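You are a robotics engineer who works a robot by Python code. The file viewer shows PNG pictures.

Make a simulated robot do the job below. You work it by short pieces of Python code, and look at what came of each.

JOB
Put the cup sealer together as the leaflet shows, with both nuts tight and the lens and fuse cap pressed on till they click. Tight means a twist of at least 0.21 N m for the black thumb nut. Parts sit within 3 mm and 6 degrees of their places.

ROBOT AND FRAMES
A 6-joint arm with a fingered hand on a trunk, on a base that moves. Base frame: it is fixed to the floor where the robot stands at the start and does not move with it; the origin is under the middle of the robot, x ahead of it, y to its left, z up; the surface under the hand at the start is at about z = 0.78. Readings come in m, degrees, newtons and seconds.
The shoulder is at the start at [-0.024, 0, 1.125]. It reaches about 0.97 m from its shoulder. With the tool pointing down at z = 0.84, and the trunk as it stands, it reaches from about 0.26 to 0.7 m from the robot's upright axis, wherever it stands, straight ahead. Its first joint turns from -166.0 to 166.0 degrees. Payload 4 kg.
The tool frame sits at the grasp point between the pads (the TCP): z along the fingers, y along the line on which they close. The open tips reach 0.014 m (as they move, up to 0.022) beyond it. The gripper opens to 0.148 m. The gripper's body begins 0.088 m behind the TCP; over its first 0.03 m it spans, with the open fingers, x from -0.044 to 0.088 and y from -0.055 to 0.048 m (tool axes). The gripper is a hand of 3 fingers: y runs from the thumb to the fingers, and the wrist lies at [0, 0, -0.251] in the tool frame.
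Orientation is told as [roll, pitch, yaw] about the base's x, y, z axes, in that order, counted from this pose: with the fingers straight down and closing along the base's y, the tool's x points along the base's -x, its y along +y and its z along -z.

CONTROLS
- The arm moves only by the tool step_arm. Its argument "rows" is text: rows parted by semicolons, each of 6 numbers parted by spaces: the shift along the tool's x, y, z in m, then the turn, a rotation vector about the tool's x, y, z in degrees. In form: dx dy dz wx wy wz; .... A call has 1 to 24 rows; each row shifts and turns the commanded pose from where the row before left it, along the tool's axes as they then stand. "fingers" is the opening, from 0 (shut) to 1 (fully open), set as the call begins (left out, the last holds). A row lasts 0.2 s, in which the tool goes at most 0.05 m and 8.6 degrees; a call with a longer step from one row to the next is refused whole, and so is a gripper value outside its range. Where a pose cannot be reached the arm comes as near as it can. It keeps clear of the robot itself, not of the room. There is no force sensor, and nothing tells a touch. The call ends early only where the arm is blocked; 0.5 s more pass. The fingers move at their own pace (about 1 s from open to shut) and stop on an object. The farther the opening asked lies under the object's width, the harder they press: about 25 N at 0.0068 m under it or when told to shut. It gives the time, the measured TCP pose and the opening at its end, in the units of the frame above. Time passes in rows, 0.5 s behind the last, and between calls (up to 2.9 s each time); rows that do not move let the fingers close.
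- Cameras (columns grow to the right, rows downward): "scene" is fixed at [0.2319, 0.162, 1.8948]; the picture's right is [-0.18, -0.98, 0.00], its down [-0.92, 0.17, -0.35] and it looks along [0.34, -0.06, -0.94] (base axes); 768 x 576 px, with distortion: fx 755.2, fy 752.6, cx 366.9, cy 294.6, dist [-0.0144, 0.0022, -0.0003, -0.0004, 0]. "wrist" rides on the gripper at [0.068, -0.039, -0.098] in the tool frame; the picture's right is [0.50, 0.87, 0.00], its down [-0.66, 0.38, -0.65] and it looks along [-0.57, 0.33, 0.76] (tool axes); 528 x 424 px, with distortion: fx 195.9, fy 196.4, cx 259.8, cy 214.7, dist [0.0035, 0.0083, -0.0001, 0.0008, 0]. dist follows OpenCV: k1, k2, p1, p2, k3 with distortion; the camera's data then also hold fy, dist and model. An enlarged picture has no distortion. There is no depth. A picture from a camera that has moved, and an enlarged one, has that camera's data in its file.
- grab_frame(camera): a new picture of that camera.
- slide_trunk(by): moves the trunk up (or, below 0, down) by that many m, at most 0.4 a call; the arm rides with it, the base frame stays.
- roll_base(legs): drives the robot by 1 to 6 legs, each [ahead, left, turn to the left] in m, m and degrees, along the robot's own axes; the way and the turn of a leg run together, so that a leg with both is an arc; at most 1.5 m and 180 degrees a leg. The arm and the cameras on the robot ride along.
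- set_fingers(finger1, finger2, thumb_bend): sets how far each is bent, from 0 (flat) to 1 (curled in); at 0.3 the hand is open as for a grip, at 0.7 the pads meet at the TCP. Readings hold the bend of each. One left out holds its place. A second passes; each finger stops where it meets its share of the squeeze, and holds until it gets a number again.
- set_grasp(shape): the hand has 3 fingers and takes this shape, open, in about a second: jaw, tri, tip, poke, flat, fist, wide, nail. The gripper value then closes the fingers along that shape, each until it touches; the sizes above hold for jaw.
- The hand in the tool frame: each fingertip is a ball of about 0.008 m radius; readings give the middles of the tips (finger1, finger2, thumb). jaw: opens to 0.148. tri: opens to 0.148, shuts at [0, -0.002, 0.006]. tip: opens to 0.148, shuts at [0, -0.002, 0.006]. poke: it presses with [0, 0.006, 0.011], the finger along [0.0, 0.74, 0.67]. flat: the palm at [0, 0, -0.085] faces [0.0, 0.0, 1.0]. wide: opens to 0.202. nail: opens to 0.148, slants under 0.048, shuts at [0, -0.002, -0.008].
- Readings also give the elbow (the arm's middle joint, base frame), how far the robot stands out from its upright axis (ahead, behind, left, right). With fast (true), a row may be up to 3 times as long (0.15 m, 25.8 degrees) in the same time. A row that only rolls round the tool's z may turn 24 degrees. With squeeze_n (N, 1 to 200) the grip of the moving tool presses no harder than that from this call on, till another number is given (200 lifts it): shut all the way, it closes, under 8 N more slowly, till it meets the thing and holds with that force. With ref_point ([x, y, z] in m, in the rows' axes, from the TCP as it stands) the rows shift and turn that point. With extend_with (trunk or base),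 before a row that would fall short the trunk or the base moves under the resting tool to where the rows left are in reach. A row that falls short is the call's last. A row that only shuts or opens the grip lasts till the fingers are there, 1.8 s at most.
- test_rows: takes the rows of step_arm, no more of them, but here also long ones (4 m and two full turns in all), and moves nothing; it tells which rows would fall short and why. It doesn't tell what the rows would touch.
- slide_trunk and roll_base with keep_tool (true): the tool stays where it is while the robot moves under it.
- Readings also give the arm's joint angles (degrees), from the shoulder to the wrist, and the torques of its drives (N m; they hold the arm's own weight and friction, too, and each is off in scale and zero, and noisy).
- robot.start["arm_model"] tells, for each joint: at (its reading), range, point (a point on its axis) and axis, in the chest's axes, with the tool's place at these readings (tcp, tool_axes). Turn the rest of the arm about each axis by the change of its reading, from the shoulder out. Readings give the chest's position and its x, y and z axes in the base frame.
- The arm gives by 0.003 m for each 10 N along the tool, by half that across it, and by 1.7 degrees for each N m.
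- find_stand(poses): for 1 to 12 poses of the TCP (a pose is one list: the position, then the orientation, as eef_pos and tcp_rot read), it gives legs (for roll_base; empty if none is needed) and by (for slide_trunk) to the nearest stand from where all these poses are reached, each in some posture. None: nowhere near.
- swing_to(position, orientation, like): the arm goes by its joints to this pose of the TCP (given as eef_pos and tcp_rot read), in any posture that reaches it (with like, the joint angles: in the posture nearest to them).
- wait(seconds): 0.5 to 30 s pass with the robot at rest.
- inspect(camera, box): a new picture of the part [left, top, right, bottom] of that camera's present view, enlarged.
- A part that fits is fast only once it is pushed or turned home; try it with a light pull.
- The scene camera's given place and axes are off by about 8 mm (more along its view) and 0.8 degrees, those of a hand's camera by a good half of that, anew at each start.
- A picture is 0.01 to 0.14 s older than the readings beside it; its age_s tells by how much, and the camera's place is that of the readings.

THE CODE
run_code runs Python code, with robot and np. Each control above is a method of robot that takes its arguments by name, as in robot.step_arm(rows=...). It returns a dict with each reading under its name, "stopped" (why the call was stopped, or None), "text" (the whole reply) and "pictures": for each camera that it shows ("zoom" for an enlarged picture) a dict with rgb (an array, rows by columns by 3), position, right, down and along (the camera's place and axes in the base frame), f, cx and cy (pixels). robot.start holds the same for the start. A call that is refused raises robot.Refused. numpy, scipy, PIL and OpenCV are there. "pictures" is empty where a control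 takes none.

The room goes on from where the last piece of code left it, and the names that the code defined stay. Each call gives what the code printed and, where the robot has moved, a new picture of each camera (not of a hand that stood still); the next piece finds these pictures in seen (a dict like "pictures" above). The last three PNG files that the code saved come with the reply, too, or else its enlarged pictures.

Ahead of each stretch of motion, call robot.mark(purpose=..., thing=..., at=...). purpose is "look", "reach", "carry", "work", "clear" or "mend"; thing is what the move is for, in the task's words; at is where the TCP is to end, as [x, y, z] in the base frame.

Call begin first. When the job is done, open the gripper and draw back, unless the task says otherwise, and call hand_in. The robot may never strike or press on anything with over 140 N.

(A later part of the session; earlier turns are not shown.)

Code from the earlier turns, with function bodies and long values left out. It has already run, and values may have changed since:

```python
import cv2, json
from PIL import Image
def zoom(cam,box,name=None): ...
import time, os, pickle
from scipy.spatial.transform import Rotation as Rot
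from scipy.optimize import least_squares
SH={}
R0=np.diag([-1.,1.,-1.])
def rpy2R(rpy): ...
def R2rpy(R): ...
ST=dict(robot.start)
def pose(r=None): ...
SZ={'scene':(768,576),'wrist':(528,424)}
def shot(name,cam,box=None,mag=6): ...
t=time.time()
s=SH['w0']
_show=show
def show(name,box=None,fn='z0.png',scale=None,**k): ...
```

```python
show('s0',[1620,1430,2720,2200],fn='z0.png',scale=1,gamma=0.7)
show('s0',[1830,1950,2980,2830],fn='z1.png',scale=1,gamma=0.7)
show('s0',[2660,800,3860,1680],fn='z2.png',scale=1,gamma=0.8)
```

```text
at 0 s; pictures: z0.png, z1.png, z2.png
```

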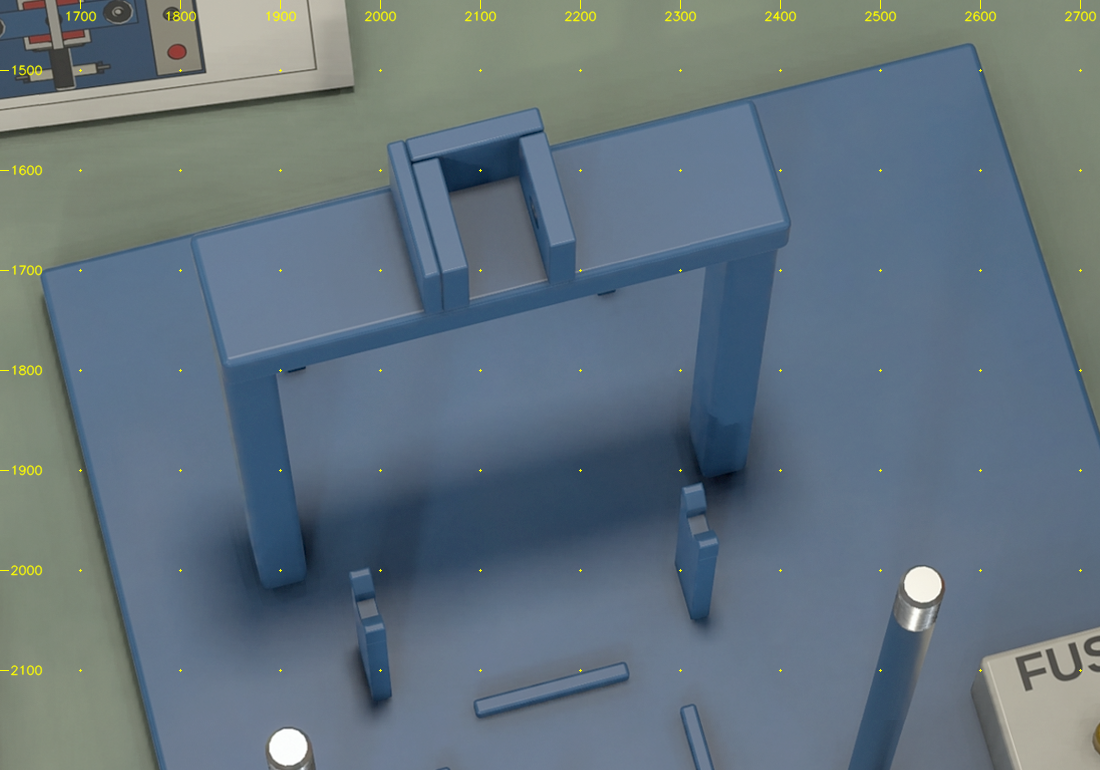

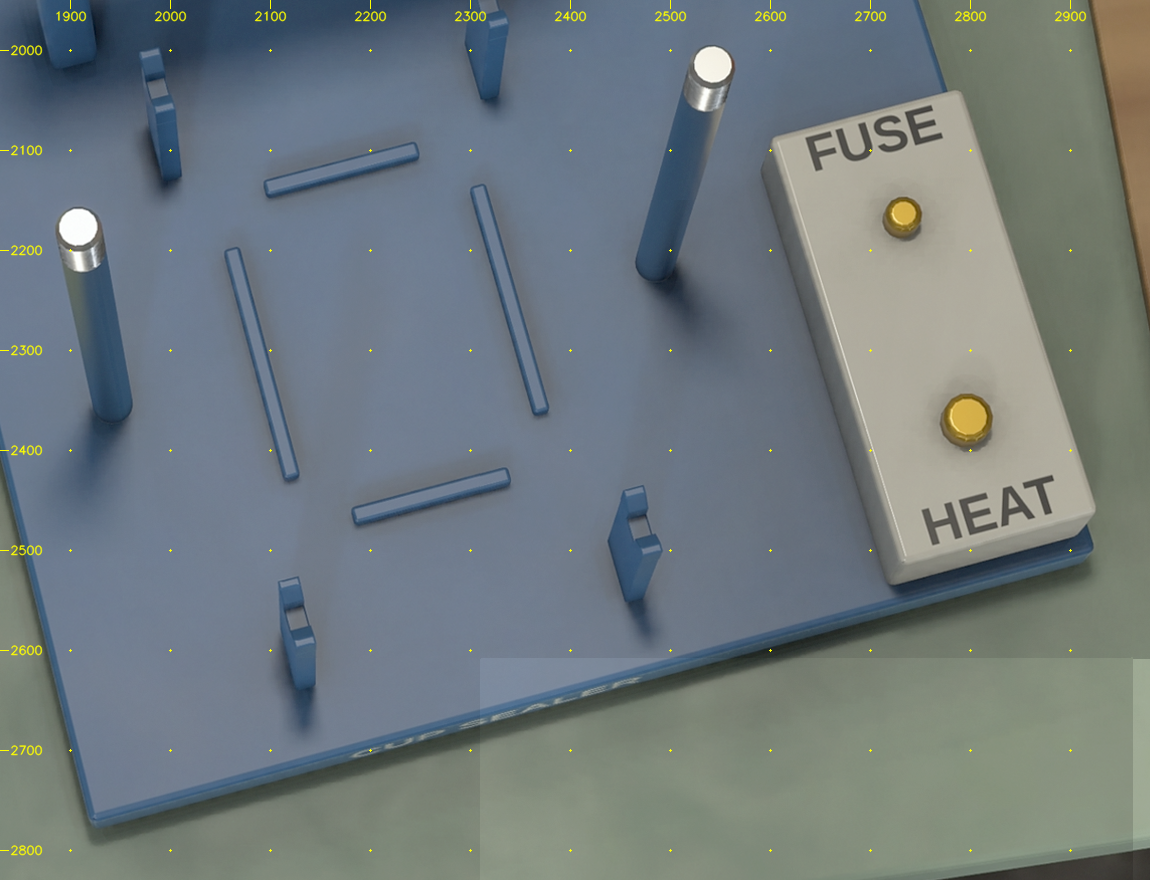

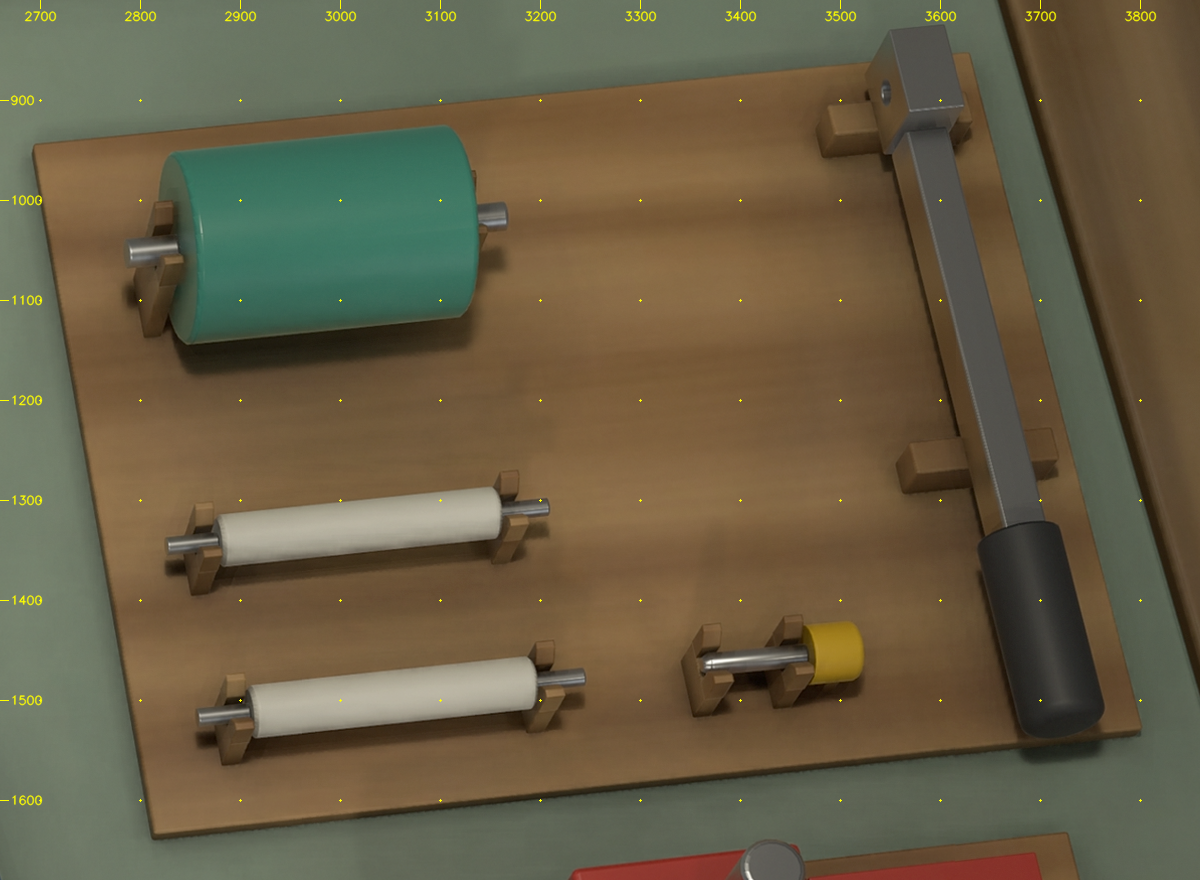

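```python
show('s0',[460,1960,1700,3080],fn='z0.png',scale=1,gamma=0.7)
show('w0',[780,1230,1500,1800],fn='z1.png',scale=1.5,gamma=0.7)
show('w0',[1700,1500,2200,2200],fn='z2.png',scale=1.6,gamma=0.6)
```

```text
at 0 s; pictures: z0.png, z1.png, z2.png
```

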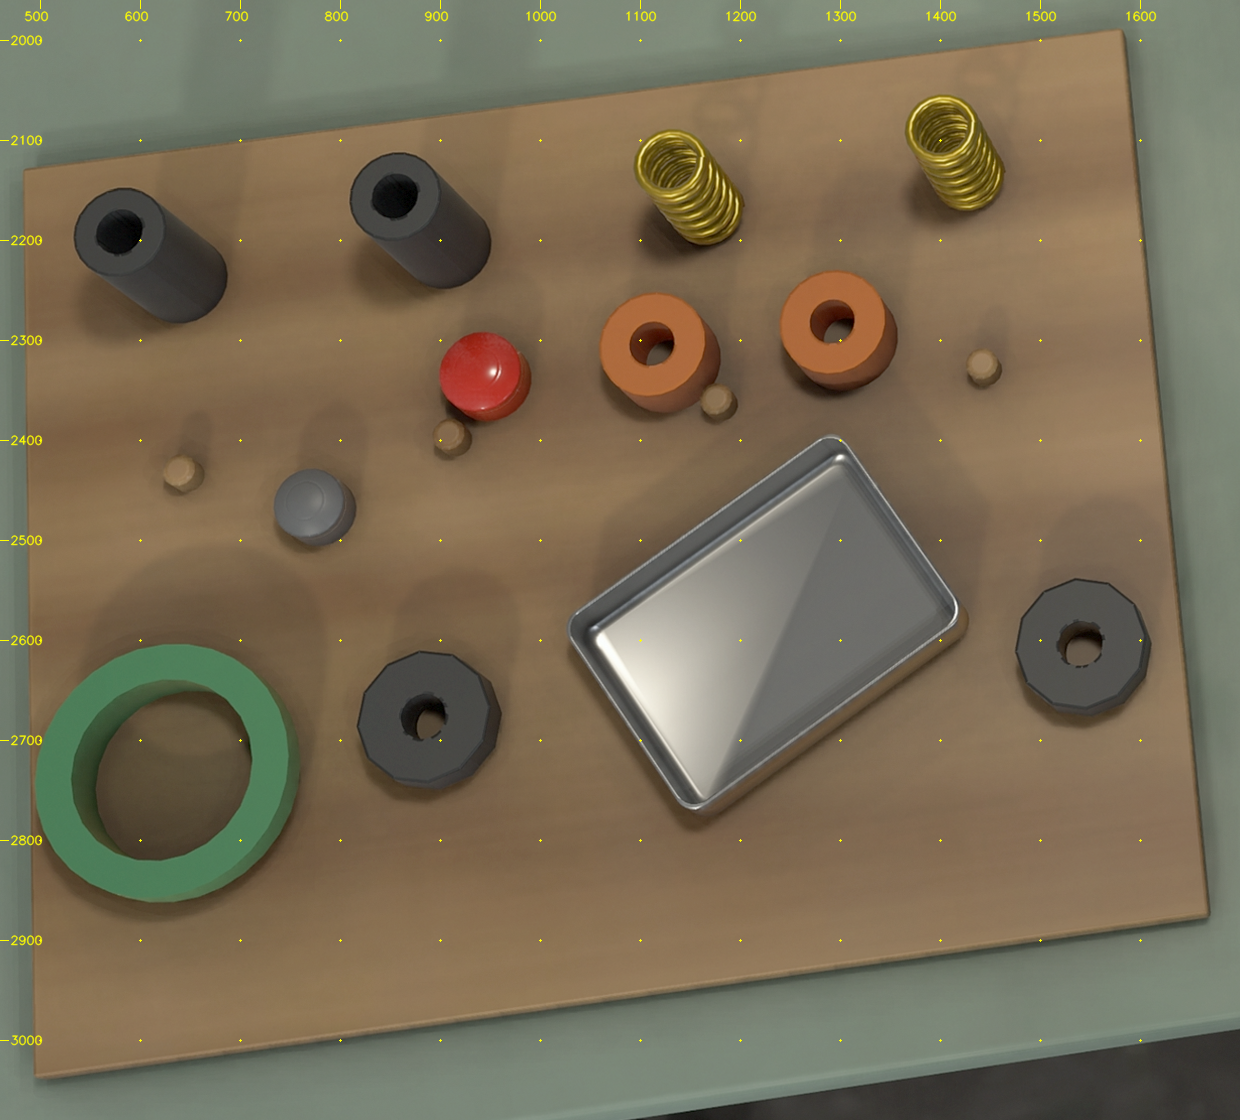

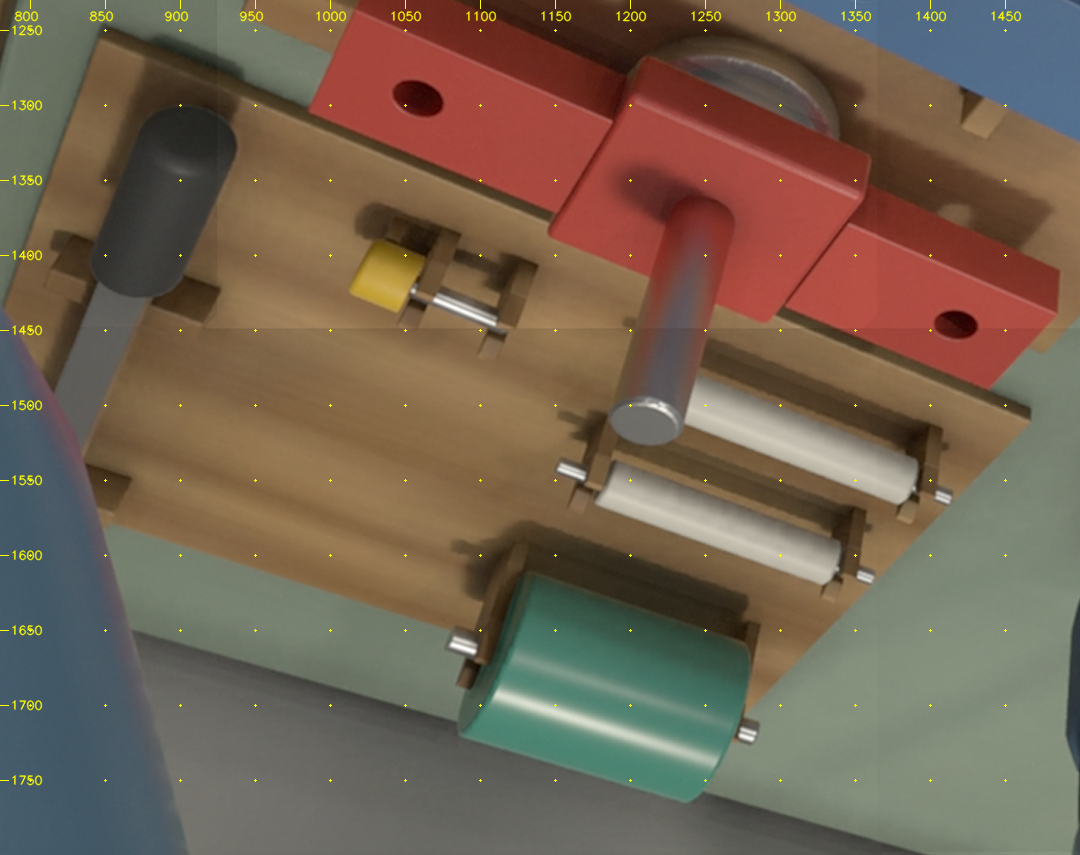

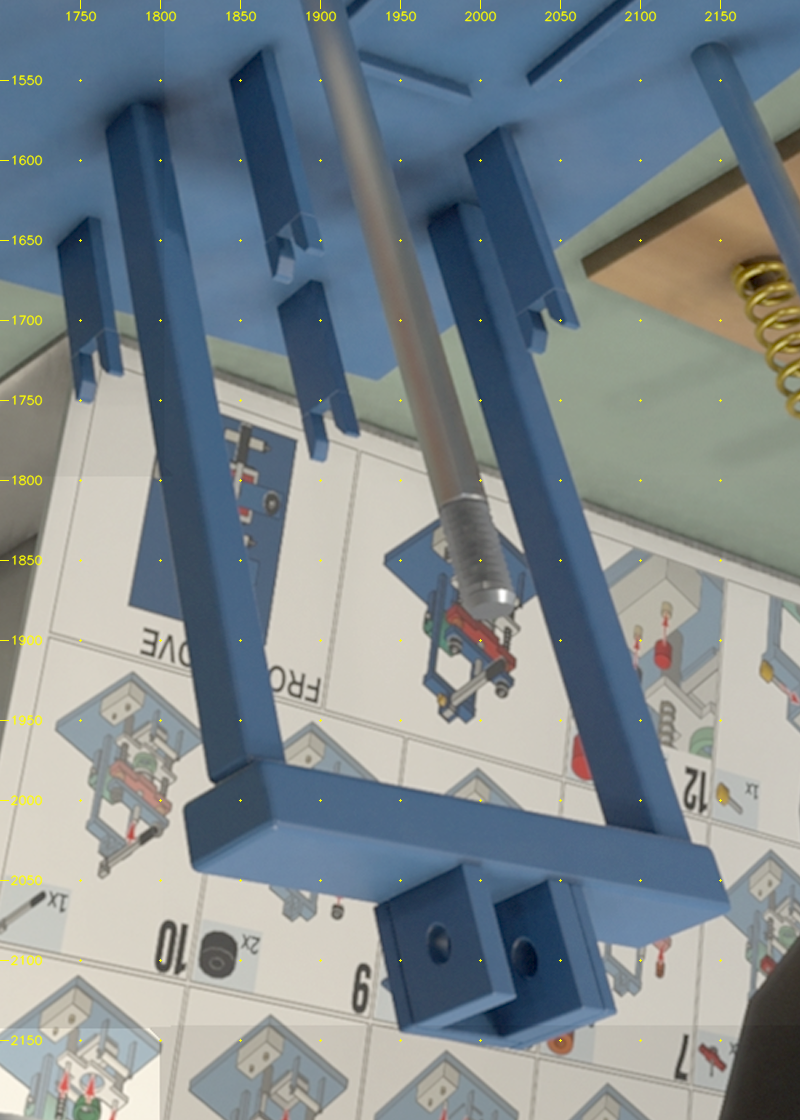

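```python
WM_p=np.array([0.0709,-0.0404,-0.0993]); 
_R=SH['w0']['tR'].T@SH['w0']['R']; WM_R=Rot.from_matrix(_R).as_matrix()
CAL=dict(s=np.zeros(6),w=np.zeros(6),d={})
def campose(n,cal=None):
    cal=cal or CAL; s=SH[n]
    if s['cam']=='scene':
        c=cal['s']; return s['pos']+c[:3], Rot.from_rotvec(c[3:]).as_matrix()@s['R']
    c=cal['w']; d=cal['d'].get(n,np.zeros(6))
    tR=Rot.from_rotvec(d[3:]).as_matrix()@s['tR']; tp=s['tp']+d[:3]
    return tp+tR@(WM_p+c[:3]), tR@Rot.from_rotvec(c[3:]).as_matrix()@WM_R
def proj(n,P,cal=None,cp=None):
    s=SH[n]; C,R=cp or campose(n,cal); q=(np.asarray(P,float)-C)@R
    return np.stack([s['cx']+s['f']*q[...,0]/q[...,2],s['cy']+s['f']*q[...,1]/q[...,2]],-1)
def ray(n,uv,cal=None):
    s=SH[n]; C,R=campose(n,cal); d=R@np.array([(uv[0]-s['cx'])/s['f'],(uv[1]-s['cy'])/s['f'],1]); return C,d/np.linalg.norm(d)
def onz(n,uv,z):
    C,d=ray(n,uv); return C+d*(z-C[2])/d[2]
def tri(obs):
    A=np.zeros((3,3));b=np.zeros(3)
    for n,uv in obs.items():
        C,d=ray(n,uv); M=np.eye(3)-np.outer(d,d); A+=M;b+=M@C
    return np.linalg.solve(A,b)
OBS={}
def ob(n,**k):
    for a,uv in k.items(): OBS.setdefault(a,{})[n]=uv
ob('s0',plL=(3219,2457),plR=(3775,2388),pl1=(3127,2397),pl2=(3154,2538),pl3=(3868,2449),pc1=(3326,2299),pc2=(3606,2265),pc3=(3387,2584),pc4=(3671,2549),
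   barL=(3151,2100),barC=(3423,2068),barR=(3694,2036),redL=(3099,1787),redR=(3636,1725),plun=(3433,1668),
   b1nl=(3056,2676),b1nr=(3963,2559),b1fr=(3728,1633),b1fl=(2880,1729),
   heat=(2797,2366),fuse=(2733,2163),postR=(2542,2014),postL=(1908,2177),
   b2nl=(2812,1635),b2nr=(3800,1531),b2fl=(2693,945),b2fr=(3629,853),b3fr=(1583,1990),b3fl=(484,2130),b3nl=(495,3036),b3nr=(1668,2875),
   rollL=(2788,1052),rollR=(3166,1015),r1L=(2826,1346),r1R=(3208,1307),r2L=(2857,1518),r2R=(3244,1476),
   gnr=(2409,1652),gnl=(1845,1791),gfr=(2372,1531),gfl=(1812,1667),bsfl=(1662,1700),bsfr=(2592,1473),bsnl=(1922,2767),bsnr=(2922,2496))
ob('w0',plL=(1682,1109),plR=(1275,867),pl1=(1697,1174),pl2=(1766,1097),pl3=(1236,773),pc1=(1531,1137),pc2=(1331,1027),pc3=(1663,965),pc4=(1451,827),
   barL=(1529,1295),barC=(1353,1208),barR=(1153,1109),redL=(1417,1446),redR=(1058,1295),plun=(1210,1511),
   b1nl=(1869,1040),b1nr=(1204,597),b1fr=(942,1238),heat=(1880,1358),fuse=(1797,1449),postR=(2006,1877),
   b2nl=(1466,1510),b2nr=(848,1257),b3fr=(2067,1671),
   rollL=(1285,1720),rollR=(1080,1656),r1L=(1361,1615),r1R=(1152,1541),r2L=(1413,1562),
   gnr=(1871,2015),gnl=(2156,2067),gfr=(1820,2043),bsfl=(1937,1738))
LEVEL=[['plL','plR','pl1','pl2','pl3','pc1','pc2','pc3','pc4'],['barL','barC','barR'],['redL','redR'],['b1nl','b1nr','b1fr','b1fl','b2nl','b2nr','b2fl','b2fr','b3fr','b3fl','b3nl','b3nr'],['postR','postL'],['gnr','gnl','gfr','gfl'],['rollL','rollR'],['r1L','r1R','r2L','r2R'],['bsfl','bsfr','bsnl','bsnr']]
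TOOLOBS=[]  # (shot, point in tool frame, uv, sigma px)
EXTRA=[]
PT={}
def ba(verbose=True,sig_d=(0.0004,0.1)):
    global CAL
    lev={a for g in LEVEL for a in g}
    names=[a for a,o in OBS.items() if len(o)>1 or a in lev]
    ws=sorted({n for a in names for n in OBS[a] if SH[n]['cam']=='wrist'})
    x0=[CAL['s'],CAL['w']]+[CAL['d'].get(n,np.zeros(6)) for n in ws]
    for a in names:
        x0.append(PT[a] if a in PT else (tri(OBS[a]) if len(OBS[a])>1 else onz(*list(OBS[a].items())[0],0.8)))
    x0=np.concatenate(x0); k=12+6*len(ws); idx={a:i for i,a in enumerate(names)}
    by={}
    for a in names:
        for n,uv in OBS[a].items(): by.setdefault(n,([],[])); by[n][0].append(idx[a]); by[n][1].append(uv)
    def un(x): return dict(s=x[:6],w=x[6:12],d={n:x[12+6*i:18+6*i] for i,n in enumerate(ws)}),x[k:].reshape(-1,3)
    def f(x):
        cal,P=un(x); r=[x[:3]/0.006,x[3:6]/np.radians(0.6),x[6:9]/0.003,x[9:12]/np.radians(0.4)]
        for n in ws: r+= [cal['d'][n][:3]/sig_d[0],cal['d'][n][3:]/np.radians(sig_d[1])]
        for n,(ii,uv) in by.items(): r.append(((proj(n,P[ii],cal)-uv)/1.5).ravel())
        for g in LEVEL:
            z=P[[idx[a] for a in g if a in idx],2]; r.append((z-z.mean())/0.0002)
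        for n,p,uv,sg in TOOLOBS:
            s=SH[n]; r.append((proj(n,s['tp']+s['tR']@np.array(p),cal)-uv)/sg)
        D={a:P[i] for a,i in idx.items()}
        for e in EXTRA: r.append(np.atleast_1d(e(D,cal)))
        return np.concatenate(r)
    s=least_squares(f,x0,x_scale=0.001,loss='soft_l1')
    CAL,P=un(s.x); PT.update({a:P[i] for a,i in idx.items()})
    cov=np.linalg.inv(s.jac.T@s.jac); sd=np.sqrt(np.diag(cov))
    if verbose:
        print('scene',CAL['s'][:3]*1e3,np.degrees(CAL['s'][3:]),'sd',sd[:3]*1e3,np.degrees(sd[3:6]))
        print('wrist',CAL['w'][:3]*1e3,np.degrees(CAL['w'][3:]),'sd',sd[6:9]*1e3,np.degrees(sd[9:12]))
        for n in ws: print(n,CAL['d'][n][:3]*1e3,np.degrees(CAL['d'][n][3:]))
        for a in names:
            e={n:np.round(proj(n,PT[a])-uv,1).tolist() for n,uv in OBS[a].items()}
            if verbose==2 or max(np.abs(v).max() for v in e.values())>2.5: print(a,PT[a],e)
ba(2)
ft=np.array(ST['fingertips']); tp,tR=pose()
for n in('s0','w0'): print(n,proj(n,tp+ft@tR.T))
```

```text
scene [-4.0918 -5.7619  2.3905] [-0.4175  0.8309 -0.2485] sd [5.0403 5.807  6.3832] [0.2006 0.2594 0.3407]
wrist [-0.8809  1.1087  0.5629] [-0.0484  0.1881  0.0128] sd [3.0348 3.178  3.0488] [0.1547 0.2339 0.3378]
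w0 [ 0.015   0.0185 -0.0099] [ 0.0014  0.0116 -0.0016]
plL [ 0.3907 -0.1352  0.8113] {'s0': [-0.2, -0.2], 'w0': [0.1, -0.4]}
plR [ 0.3825 -0.2731  0.8113] {'s0': [0.2, 0.2], 'w0': [0.0, 0.4]}
pl1 [ 0.409  -0.117   0.8113] {'s0': [0.1, -0.1], 'w0': [0.2, -0.0]}
pl2 [ 0.3744 -0.1148  0.8113] {'s0': [0.2, 0.2], 'w0': [0.0, 0.6]}
pl3 [ 0.3642 -0.2908  0.8113] {'s0': [-0.5, -0.5], 'w0': [-0.0, -0.8]}
pc1 [ 0.4237 -0.171   0.8113] {'s0': [-0.1, 0.3], 'w0': [-0.3, 0.2]}
pc2 [ 0.4195 -0.2412  0.8113] {'s0': [0.2, 0.2], 'w0': [0.0, 0.4]}
pc3 [ 0.3536 -0.1669  0.8113] {'s0': [-0.5, 0.2], 'w0': [-0.6, -0.4]}
pc4 [ 0.3493 -0.2367  0.8113] {'s0': [0.2, 0.5], 'w0': [-0.2, 0.6]}
barL [ 0.4797 -0.1406  0.8146] {'s0': [-0.2, 0.1], 'w0': [-0.3, -0.1]}
barC [ 0.4755 -0.2094  0.8146] {'s0': [-0.0, 0.1], 'w0': [-0.1, 0.1]}
barR [ 0.4713 -0.2783  0.8146] {'s0': [0.0, 0.2], 'w0': [-0.2, 0.3]}
redL [ 0.5583 -0.1451  0.8263] {'s0': [0.1, -0.2], 'w0': [0.3, -0.2]}
redR [ 0.5502 -0.2832  0.8263] {'s0': [0.4, -0.3], 'w0': [0.6, -0.1]}
plun [ 0.5543 -0.2141  0.8878] {'s0': [0.1, -0.1], 'w0': [0.2, -0.1]}
b1nl [ 0.3493 -0.0883  0.7904] {'s0': [0.6, -1.0], 'w0': [2.4, -0.1]}
b1nr [ 0.3364 -0.3139  0.7904] {'s0': [-0.9, 0.2], 'w0': [-0.7, -0.3]}
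b1fr [ 0.5813 -0.3291  0.7904] {'s0': [-0.1, 0.5], 'w0': [-0.6, 0.7]}
b1fl [ 0.5952 -0.1029  0.7904] {'s0': [-0.0, -0.0]}
heat [ 0.4254 -0.0344  0.8405] {'s0': [-0.1, 0.4], 'w0': [-0.5, 0.3]}
fuse [ 0.4764 -0.0304  0.8403] {'s0': [-0.2, 0.6], 'w0': [-0.8, 0.5]}
postR [0.4835 0.0262 0.9768] {'s0': [0.1, -0.2], 'w0': [0.3, -0.2]}
postL [0.4725 0.164  0.9768] {'s0': [-0.0, -0.0]}
b2nl [ 0.6241 -0.0916  0.7904] {'s0': [0.8, -0.4], 'w0': [3.0, 0.5]}
b2nr [ 0.6063 -0.3567  0.7904] {'s0': [0.4, -1.0], 'w0': [1.5, -1.6]}
b2fl [ 0.8307 -0.1056  0.7904] {'s0': [-0.0, -0.0]}
b2fr [ 0.8129 -0.371   0.7904] {'s0': [-0.0, -0.0]}
b3fr [0.5853 0.2392 0.7904] {'s0': [-0.4, 0.2], 'w0': [-1.0, -0.7]}
b3fl [0.5984 0.5155 0.7904] {'s0': [-0.0, -0.0]}
b3nl [0.3767 0.5255 0.7904] {'s0': [-0.0, -0.0]}
b3nr [0.3634 0.2494 0.7904] {'s0': [-0.0, -0.0]}
rollL [ 0.7754 -0.115   0.8253] {'s0': [-0.5, 0.6], 'w0': [-2.3, 0.4]}
rollR [ 0.7684 -0.2175  0.8253] {'s0': [-0.3, 0.2], 'w0': [-0.6, 0.2]}
r1L [ 0.6967 -0.1096  0.8091] {'s0': [0.4, -0.1], 'w0': [0.7, 0.4]}
r1R [ 0.6898 -0.212   0.8091] {'s0': [-0.2, -0.3], 'w0': [0.0, -1.0]}
r2L [ 0.6472 -0.1063  0.8091] {'s0': [0.3, -0.2], 'w0': [0.6, 0.0]}
r2R [ 0.6407 -0.2088  0.8091] {'s0': [-0.0, -0.0]}
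gnr [0.5646 0.0393 0.9887] {'s0': [-0.2, 0.2], 'w0': [-0.5, -0.1]}
gnl [0.5551 0.1635 0.9887] {'s0': [0.2, -0.2], 'w0': [0.5, 0.6]}
gfr [0.5938 0.0416 0.9887] {'s0': [0.1, -0.4], 'w0': [0.6, -0.8]}
gfl [0.5842 0.1661 0.9887] {'s0': [-0.0, -0.0]}
bsfl [0.6543 0.2074 0.8045] {'s0': [-0.1, 0.3], 'w0': [-0.5, 0.3]}
bsfr [ 0.6739 -0.0417  0.8045] {'s0': [-0.0, -0.0]}
bsnl [0.3755 0.1854 0.8045] {'s0': [-0.0, -0.0]}
bsnr [ 0.3955 -0.0636  0.8045] {'s0': [-0.0, -0.0]}
s0 [[3942.3328 2981.6541]
 [3721.3342 2252.9263]
 [4430.6714 2494.7304]]
w0 [[2348.7575  855.1067]
 [1548.3287 1631.283 ]
 [ 755.7612  851.3212]]
at 0 s; pictures: none, as the robot has not moved
```

```python
def fs(poses):
    r=robot.find_stand(poses=poses); return r['text']
for nm,ps in dict(roll=[0.772,-0.166,0.835,0,0,0],lever=[0.72,-0.34,0.82,0,0,0],sleeve=[0.57,0.49,0.85,0,0,0],ring=[0.43,0.5,0.81,0,0,0],rollplace=[0.64,0.11,0.865,0,10,0],plate=[0.385,-0.2,0.815,0,0,0],high=[0.64,0.11,1.08,0,10,0],post=[0.47,0.164,1.06,0,0,0]).items():
    print(nm,fs([ps]))
print(fs([[0.772,-0.166,0.835,0,0,0],[0.72,-0.34,0.82,0,0,0],[0.57,0.49,0.85,0,0,0],[0.43,0.5,0.81,0,0,0],[0.64,0.11,0.865,0,10,0],[0.385,-0.2,0.815,0,0,0],[0.64,0.11,1.08,0,10,0],[0.47,0.164,1.06,0,0,0]]))
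show('w0',[1700,0,3100,900],fn='z0.png',gamma=0.6)
shot('s0b','scene',[590,300,768,576])
show('s0b',[3600,1800,4608,3300],fn='z1.png',gamma=0.7)
```

```text
roll legs: [[0.225, 0.0, 0.0]]
by: 0.0
lever legs: [[0.3, 0.0, 0.0]]
by: -0.2
sleeve legs: [[0.15, 0.15, 0.0]]
by: 0.0
ring legs: [[0.075, 0.075, 0.0]]
by: 0.0
rollplace legs: [[0.15, 0.0, 0.0]]
by: 0.0
plate legs: []
by: 0.0
high legs: [[0.225, 0.0, 0.0]]
by: 0.0
post legs: []
by: 0.0
legs: [[0.225, 0.0, 0.0]]
by: 0.0
at 0 s; pictures: scene, wrist, z0.png, z1.png
```

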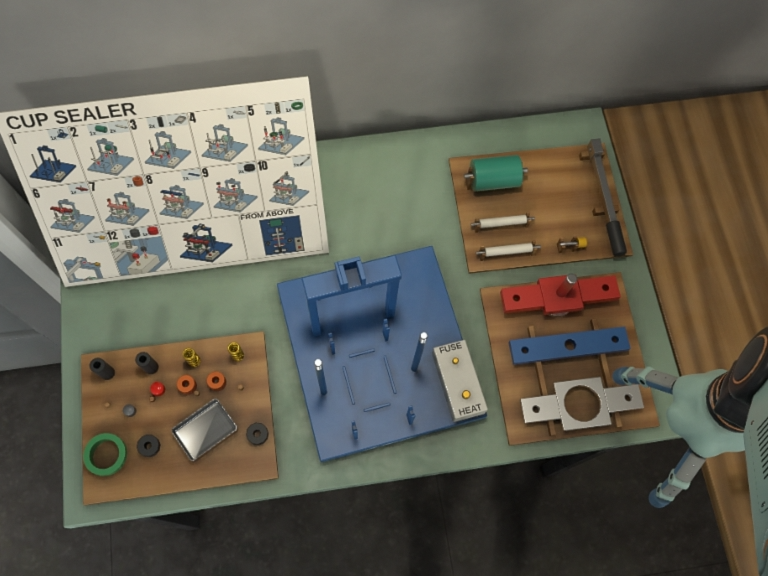

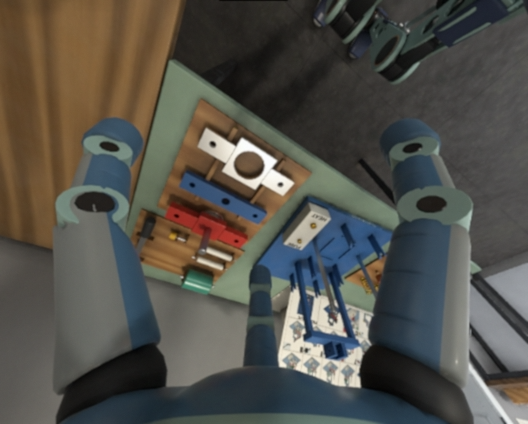

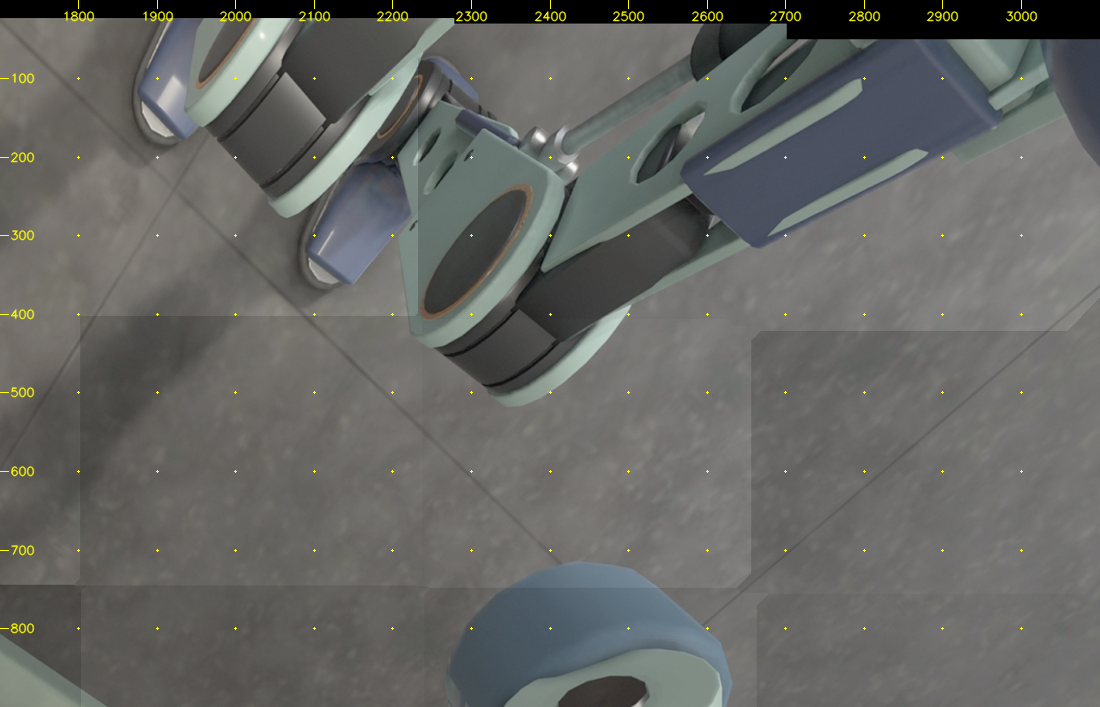

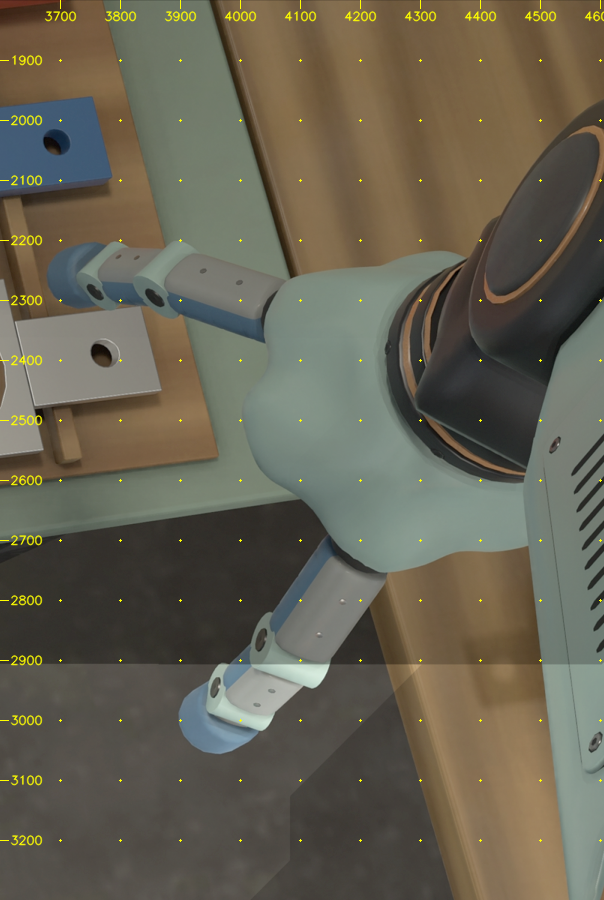

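```python
tp,tR=pose()
FD={'f1':np.array([np.cos(np.pi/6),0.5,0]),'f2':np.array([-np.cos(np.pi/6),0.5,0]),'th':np.array([0,-1.,0])}
def fpt(f,rho,z,w): 
    d=FD[f]; return d*rho+np.array([0,0,z])+w*np.array([-d[1],d[0],0])
for nm,o in dict(dist=[('w0','f1',-1,(2467,890)),('w0','th',1,(660,884)),('s0','f2',-1,(3758,2285)),('s0','f1',1,(3958,2942))],mid=[('w0','f1',-1,(2578,1225)),('w0','th',1,(577,1213)),('s0','f2',-1,(3857,2295)),('s0','f1',1,(4036,2865))]).items():
    f=lambda x:np.concatenate([(proj(n,tp+tR@fpt(fi,x[0],x[1],sg*x[2]))-uv)*(1 if n=='s0' else 0.3) for n,fi,sg,uv in o])
    s=least_squares(f,[0.07,-0.02,0.01],x_scale=0.001); print(nm,s.x,s.fun.round(1))
# machine frame
def setM():
    global MO,MR,MYAW
    b=PT['postL']-PT['postR']; b[2]=0; b/=np.linalg.norm(b); a=np.array([b[1],-b[0],0]); MR=np.array([a,b,[0,0,1]]).T
    MO=(PT['postL']+PT['postR'])/2; MO[2]=PT['bsfl'][2]; MYAW=np.degrees(np.arctan2(a[1],a[0]))
setM()
toM=lambda P:(np.asarray(P)-MO)@MR
frM=lambda p:MO+np.asarray(p,float)@MR.T
print(MO,MYAW)
for a in 'postL postR heat fuse gnr gnl gfr gfl bsfl bsfr bsnl bsnr'.split(): print(a,toM(PT[a])*1e3)
zb=MO[2]
print('fork feet (scene, front edge)',[toM(onz('s0',uv,zb))*1e3 for uv in [(1916,1800),(2226,1723),(2001,2129),(2320,2048),(2135,2638),(2465,2551)]])
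print('ribs',[toM(onz('s0',uv,zb+0.004)).round(4)*1e3 for uv in [(2095,2135),(2248,2098),(2062,2198),(2121,2426),(2308,2135),(2371,2361),(2183,2464),(2339,2425)]])
def onb(n,uv,b):
    C,d=ray(n,uv); C=toM(C); d=d@MR; return C+d*(b-C[1])/d[1]
print('roll fork R', [onb('w0',uv,-0.0455)*1e3 for uv in [(1736,1653),(1755,1636),(1748,1749),(1767,1733),(1757,1720)]])
print('roll fork L', [onb('w0',uv,0.0405)*1e3 for uv in [(1874,1692),(1894,1785),(1914,1770),(1904,1757)]])
print('rear fork R', [onb('w0',uv,-0.0455)*1e3 for uv in [(1843,1549),(1871,1674),(1890,1657),(1880,1647)]])
print('clevis hole',onb('w0',(1974,2090),-0.017)*1e3,onb('w0',(2028,2099),0.011)*1e3)
print('knee',[onz('w0',(2370,510),z) for z in (0.4,0.45,0.5)])
print('table edge',onz('s0',(2600,2830),0.786),onz('s0',(4000,2640),0.786))
```

```text
dist [ 0.0778 -0.0181  0.0084] [-10.2   6.   -3.2   8.3 -11.7 -18.4  -8.3 -12. ]
mid [ 0.0667 -0.0484  0.0082] [-17.    3.8  -7.1   8.2 -12.4 -22.3  -9.1 -11.6]
[0.478  0.0951 0.8045] 4.557225331681237
postL [ -0.      69.1122 172.3466]
postR [  0.     -69.1122 172.3466]
heat [ -62.7882 -124.9311   35.9961]
fuse [ -11.5554 -125.0342   35.8587]
gnr [ 81.9279 -62.4948 184.2782]
gnl [ 82.2826  61.9804 184.213 ]
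gfr [111.2094 -62.5819 184.2815]
gfl [111.4924  62.2618 184.2578]
bsfl [184.68    97.9231   0.    ]
bsfr [ 184.3475 -151.9597    0.    ]
bsnl [-94.9911  98.125    0.    ]
bsnr [ -94.8658 -151.6445    0.    ]
fork feet (scene, front edge) [array([141.5096,  41.3454,   0.    ]), array([141.4401, -40.6757,   0.    ]), array([51.7857, 41.6799,  0.    ]), array([ 51.5437, -40.7245,   0.    ]), array([-78.6301,  41.588 ,  -0.    ]), array([-79.0355, -40.6826,   0.    ])]
ribs [array([43.2, 19.7,  4. ]), array([ 42.6, -19.5,   4. ]), array([29.8, 31.6,  4. ]), array([-28.9,  32. ,   4. ]), array([ 29.6, -31.4,   4. ]), array([-29.2, -31. ,   4. ]), array([-41.8,  19.8,   4. ]), array([-42.3, -19.2,   4. ])]
roll fork R [array([155.5967, -45.5   ,   3.25  ]), array([138.2009, -45.5   ,   3.9399]), array([155.964 , -45.5   ,  52.4314]), array([139.7752, -45.5   ,  52.6385]), array([145.9631, -45.5   ,  43.2531])]
roll fork L [array([160.9447,  40.5   ,  -0.337 ]), array([161.5206,  40.5   ,  48.5161]), array([145.5854,  40.5   ,  48.3613]), array([150.242 ,  40.5   ,  39.6981])]
rear fork R [array([ 64.2838, -45.5   ,   3.1802]), array([ 64.3417, -45.5   ,  64.5376]), array([ 51.354 , -45.5   ,  64.1574]), array([ 55.6232, -45.5   ,  57.222 ])]
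clevis hole [ 91.4989 -17.     197.9381] [ 96.6392  11.     196.1455]
knee [array([0.1074, 0.144 , 0.4   ]), array([0.1165, 0.1157, 0.45  ]), array([0.1256, 0.0874, 0.5   ])]
table edge [0.3338 0.0281 0.786 ] [ 0.3162 -0.3187  0.786 ]
at 0 s; pictures: none, as the robot has not moved
```

```python
AM=robot.start['arm_model']; JI=[0,1,3,4,5,6]
A_at=np.array(AM['at'])[JI]; A_rg=np.array(AM['range'])[JI]; A_pt=np.array(AM['point'])[JI]; A_ax=np.array(AM['axis'])[JI]; A_ax/=np.linalg.norm(A_ax,axis=1)[:,None]
def chest(st=None,shift=(0,0,0)):
    st=st or ST; return np.array(st['chest position'])+shift, np.array(st['chest axes']).T
def fk(q,ch=None,all=False):
    cp,cR=ch or chest(); R=cR.copy(); t=cp.copy(); pts=[];axs=[]
    for i in range(6):
        pts.append(t+R@A_pt[i]); axs.append(R@A_ax[i])
        Ri=Rot.from_rotvec(A_ax[i]*np.radians(q[i]-A_at[i])).as_matrix()
        t=t+R@(A_pt[i]-Ri@A_pt[i]); R=R@Ri
    p=t+R@np.array(AM['tcp']); Rt=R@np.array(AM['tool_axes']).T
    return (p,Rt,np.array(pts),np.array(axs)) if all else (p,Rt)
def ik(p,R,q0=None,ch=None):
    q0=np.array(ST['joint angles'])[JI] if q0 is None else q0
    def f(q):
        a,b=fk(q,ch); return np.r_[(a-p)*1000,np.degrees(Rot.from_matrix(b@R.T).as_rotvec())*3,1e-4*(q-q0)]
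    s=least_squares(f,q0); return s.x,np.abs(s.fun[:6]).max()
def ori(yaw,tilt=0,tdir=0):
    # yaw of the hand; wrist leans by tilt degrees toward the compass direction tdir (base frame)
    ax=np.array([-np.sin(np.radians(tdir)),np.cos(np.radians(tdir)),0])
    return Rot.from_rotvec(ax*np.radians(tilt)).as_matrix()@rpy2R([0,0,yaw])
print(fk(np.array(ST['joint angles'])[JI],all=True))
P_=dict(roll=([0.79,-0.165,0.835],ori(-86)),rollt=([0.79,-0.165,0.835],ori(-86,12,180)),rollup=([0.76,-0.1,0.95],ori(-86)),rollhigh=([0.68,0.1,1.0],ori(-86)),rollpl=([0.646,0.108,0.86],ori(-86,5,0)),lever=([0.72,-0.34,0.83],ori(0)),sleeve=([0.57,0.49,0.85],ori(-25)),
 ring=([0.43,0.5,0.81],ori(-25)),front=([0.406,0.089,0.87],ori(-25)),frontH=([0.406,0.089,1.0],ori(-25)),rear=([0.536,0.1,0.87],ori(-25,30,184)),post=([0.483,0.026,1.07],ori(-25)),heat=([0.425,-0.034,0.86],ori(-25,12,-86)),plate=([0.387,-0.204,0.82],ori(-25)),plateH=([0.4,-0.15,1.02],ori(-25)),lev2=([0.48,0.095,1.05],ori(0)),tray=([0.478,0.095,0.825],ori(-25,30,184)))
for sh in (0.10,0.14,0.18):
    print(sh)
    for k,(p,R) in P_.items():
        q,e=ik(np.array(p),R,np.array([0,30,90,0,60,-60.]),chest(shift=(sh,0,0))); print('  ',k,q.round(0),round(e,1))
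```

```text
(array([ 0.31  , -0.229 ,  1.0297]), array([[-1.    ,  0.0008,  0.0016],
       [ 0.0008,  1.    , -0.0017],
       [-0.0016, -0.0017, -1.    ]]), array([[-0.0464,  0.0004,  0.9603],
       [-0.0243,  0.0004,  1.1263],
       [ 0.0903, -0.0487,  1.4814],
       [ 0.1753, -0.1151,  1.4363],
       [ 0.3096, -0.2286,  1.2804],
       [ 0.3097, -0.2287,  1.2104]]), array([[-0.1322,  0.    , -0.9912],
       [ 0.5882,  0.8049, -0.0785],
       [ 0.5882,  0.8049, -0.0785],
       [ 0.5718, -0.4825, -0.6635],
       [ 0.6448,  0.7644, -0.0003],
       [ 0.0016, -0.0017, -1.    ]]))
0.1
   roll [ 13.  80.  12.   2.  79. -17.] 4.7
   rollt [ 14.  62.  50.   6.  48. -21.] 0.0
   rollup [  9.  55.  44.   1.  73. -13.] 0.0
   rollhigh [-10.  36.  73.  -1.  64.   6.] 0.0
   rollpl [-10.  46.  80.  -1.  52.   7.] 0.0
   lever [  28.   81.   12.    4.   79. -118.] 2.6
   sleeve [-45.  66.  44.  -6.  65. -18.] 0.0
   ring [-54.  56.  76.  -9.  45.  -5.] 0.0
   front [-15.  20. 136.  -7.  17. -43.] 0.0
   frontH [-16.   1. 132.  -3.  40. -47.] 0.0
   rear [-15.  26. 135.  22. -19. -74.] 0.0
   post [ -4.   3. 115.  -1.  55. -61.] 0.0
   heat [  14.   24.  132.   34.   24. -111.] 0.0
   plate [  33.   31.  130.   18.   13. -115.] 0.0
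   plateH [ 26.   1. 128.   5.  44. -95.] 0.0
   lev2 [-14.   5. 115.  -2.  52. -75.] 0.0
   tray [-17.  33. 143.  15. -33. -64.] 0.0
0.14
   roll [ 14.  65.  44.   2.  64. -19.] 0.0
   rollt [ 15.  55.  66.   8.  40. -24.] 0.0
   rollup [  9.  46.  62.   1.  64. -14.] 0.0
   rollhigh [-10.  30.  84.  -2.  58.   7.] 0.0
   rollpl [-11.  41.  90.  -1.  46.   8.] 0.0
   lever [  29.   66.   45.    4.   63. -121.] 0.0
   sleeve [-47.  60.  57.  -7.  58. -15.] 0.0
   ring [-57.  53.  82. -10.  41.  -1.] 0.0
   front [-17.  18. 143. -10.  13. -38.] 0.0
   frontH [-18.  -4. 138.  -4.  38. -44.] 0.0
   rear [-17.  24. 141.  21. -24. -70.] 0.0
   post [ -4.  -3. 122.  -1.  53. -60.] 0.0
   heat [  15.   22.  139.   40.   21. -119.] 0.0
   plate [  36.   30.  135.   28.   10. -129.] 0.0
   plateH [ 30.  -3. 134.   6.  43. -99.] 0.0
   lev2 [-16.   0. 122.  -3.  50. -73.] 0.0
   tray [-19.  33. 149.  15. -39. -61.] 0.0
0.18
   roll [ 15.  57.  62.   2.  54. -20.] 0.0
   rollt [ 16.  50.  78.  10.  34. -27.] 0.0
   rollup [ 10.  40.  75.   2.  58. -14.] 0.0
   rollhigh [-11.  25.  94.  -2.  54.   8.] 0.0
   rollpl [-12.  37. 100.  -1.  41.   9.] 0.0
   lever [  31.   59.   60.    5.   55. -124.] 0.0
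   sleeve [-50.  55.  67.  -7.  53. -11.] 0.0
   ring [-61.  51.  87. -11.  38.   4.] 0.0
   front [ -20.   15.  149. -197.   -9.  152.] 0.0
   frontH [-21.  -9. 145.  -4.  38. -41.] 0.0
   rear [-19.  23. 148.  21. -29. -67.] 0.0
   post [ -5.  -9. 129.  -1.  52. -60.] 0.0
   heat [  18.   20.  146.   49.   18. -131.] 0.0
   plate [  41.   29.  141. -131.   -7.   26.] 0.0
   plateH [  34.   -8.  140.    6.   42. -103.] 0.0
   lev2 [-18.  -5. 129.  -3.  49. -71.] 0.0
   tray [-23.  34. 155.  16. -46. -58.] 0.0
at 0 s; pictures: none, as the robot has not moved
```

```python
P_=dict(roll20=([0.785,-0.165,0.84],ori(-86,20,180)),roll28=([0.785,-0.165,0.84],ori(-86,28,180)),rollhigh=([0.68,0.1,0.98],ori(-86)),rollpl=([0.646,0.108,0.86],ori(-86,5,0)),r1=([0.69,-0.16,0.82],ori(-25,15,180)),lever=([0.72,-0.34,0.83],ori(0)),lever15=([0.72,-0.34,0.83],ori(0,15,180)),sleeve=([0.57,0.49,0.85],ori(-25)),sleeveU=([0.55,0.47,0.92],ori(-25)),
 front=([0.406,0.089,0.87],ori(-25)),rear=([0.527,0.1,0.868],ori(-25,15,184)),heat=([0.425,-0.034,0.86],ori(-25,12,-86)),plate=([0.387,-0.204,0.82],ori(-25)),tray=([0.498,0.095,0.825],ori(-25,15,184)))
for sh in (0.0,0.05,0.08):
    print(sh)
    for k,(p,R) in P_.items():
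        q,e=ik(np.array(p),R,np.array([0,30,90,0,60,-60.]),chest(shift=(sh,0,0))); print('  ',k,q.round(0),round(e,1))
show('s0',[1400,1450,1900,1900],fn='z0.png')
p=zoom('scene',[170,215,245,270],'z1.png')
p=zoom('scene',[250,210,320,262],'z2.png')
```

```text
0.0
   roll20 [ 13.  81.  12.   7.  57. -19.] 9.3
   roll28 [ 13.  73.  31.  12.  42. -24.] 0.0
   rollhigh [-8. 62. 26. -1. 85.  4.] 0.0
   rollpl [-9. 64. 41. -0. 72.  5.] 0.0
   r1 [ 14.  61.  56.   8.  41. -84.] 0.0
   lever [  25.   81.   12.    3.   65. -115.] 40.5
   lever15 [  26.   82.   12.   11.   60. -119.] 15.8
   sleeve [-40.  80.  12.  -5.  74. -25.] 16.7
   sleeveU [-40.  75.  12.  -5.  84. -25.] 6.9
   front [-12.  28. 117.  -3.  27. -50.] 0.0
   rear [-11.  34. 106. -10.  18. -45.] 0.0
   heat [ 11.  32. 113.  24.  33. -97.] 0.0
   plate [ 26.  37. 113.   8.  24. -99.] 0.0
   tray [-11.  37. 111. -19.  10. -36.] 0.0
0.05
   roll20 [ 14.  66.  44.   9.  44. -23.] 0.0
   roll28 [ 14.  60.  58.  18.  28. -32.] 0.0
   rollhigh [-9. 46. 57. -1. 69.  5.] 0.0
   rollpl [-10.  53.  64.  -0.  60.   6.] 0.0
   r1 [ 15.  54.  73.  11.  32. -88.] 0.0
   lever [  26.   81.   12.    3.   72. -116.] 21.2
   lever15 [  28.   75.   27.   12.   59. -123.] 0.0
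   sleeve [-42.  81.  12.  -5.  80. -22.] 3.0
   sleeveU [-42.  62.  38.  -5.  74. -21.] 0.0
   front [-13.  24. 127.  -5.  22. -48.] 0.0
   rear [-12.  30. 116. -17.  13. -37.] 0.0
   heat [  12.   28.  123.   28.   29. -103.] 0.0
   plate [  29.   34.  122.   12.   19. -105.] 0.0
   tray [-12.  34. 121. -50.   5.  -4.] 0.0
0.08
   roll20 [ 14.  59.  58.  11.  36. -26.] 0.0
   roll28 [ 15.  56.  69.  23.  23. -38.] 0.0
   rollhigh [-9. 41. 68. -1. 64.  6.] 0.0
   rollpl [-10.  49.  74.  -1.  55.   6.] 0.0
   r1 [ 16.  50.  82.  13.  27. -91.] 0.0
   lever [  27.   81.   12.    4.   76. -118.] 9.9
   lever15 [  30.   66.   47.   15.   49. -127.] 0.0
   sleeve [-44.  70.  34.  -6.  70. -20.] 0.0
   sleeveU [-44.  56.  51.  -6.  67. -19.] 0.0
   front [-14.  22. 132.  -6.  19. -45.] 0.0
   rear [-13.  27. 122. -25.  10. -28.] 0.0
   heat [  13.   25.  128.   32.   26. -107.] 0.0
   plate [  31.   32.  126.   15.   15. -111.] 0.0
   tray [-13.  32. 127. -98.   4.  45.] 0.0
at 0 s; pictures: z0.png, z1.png, z2.png
```

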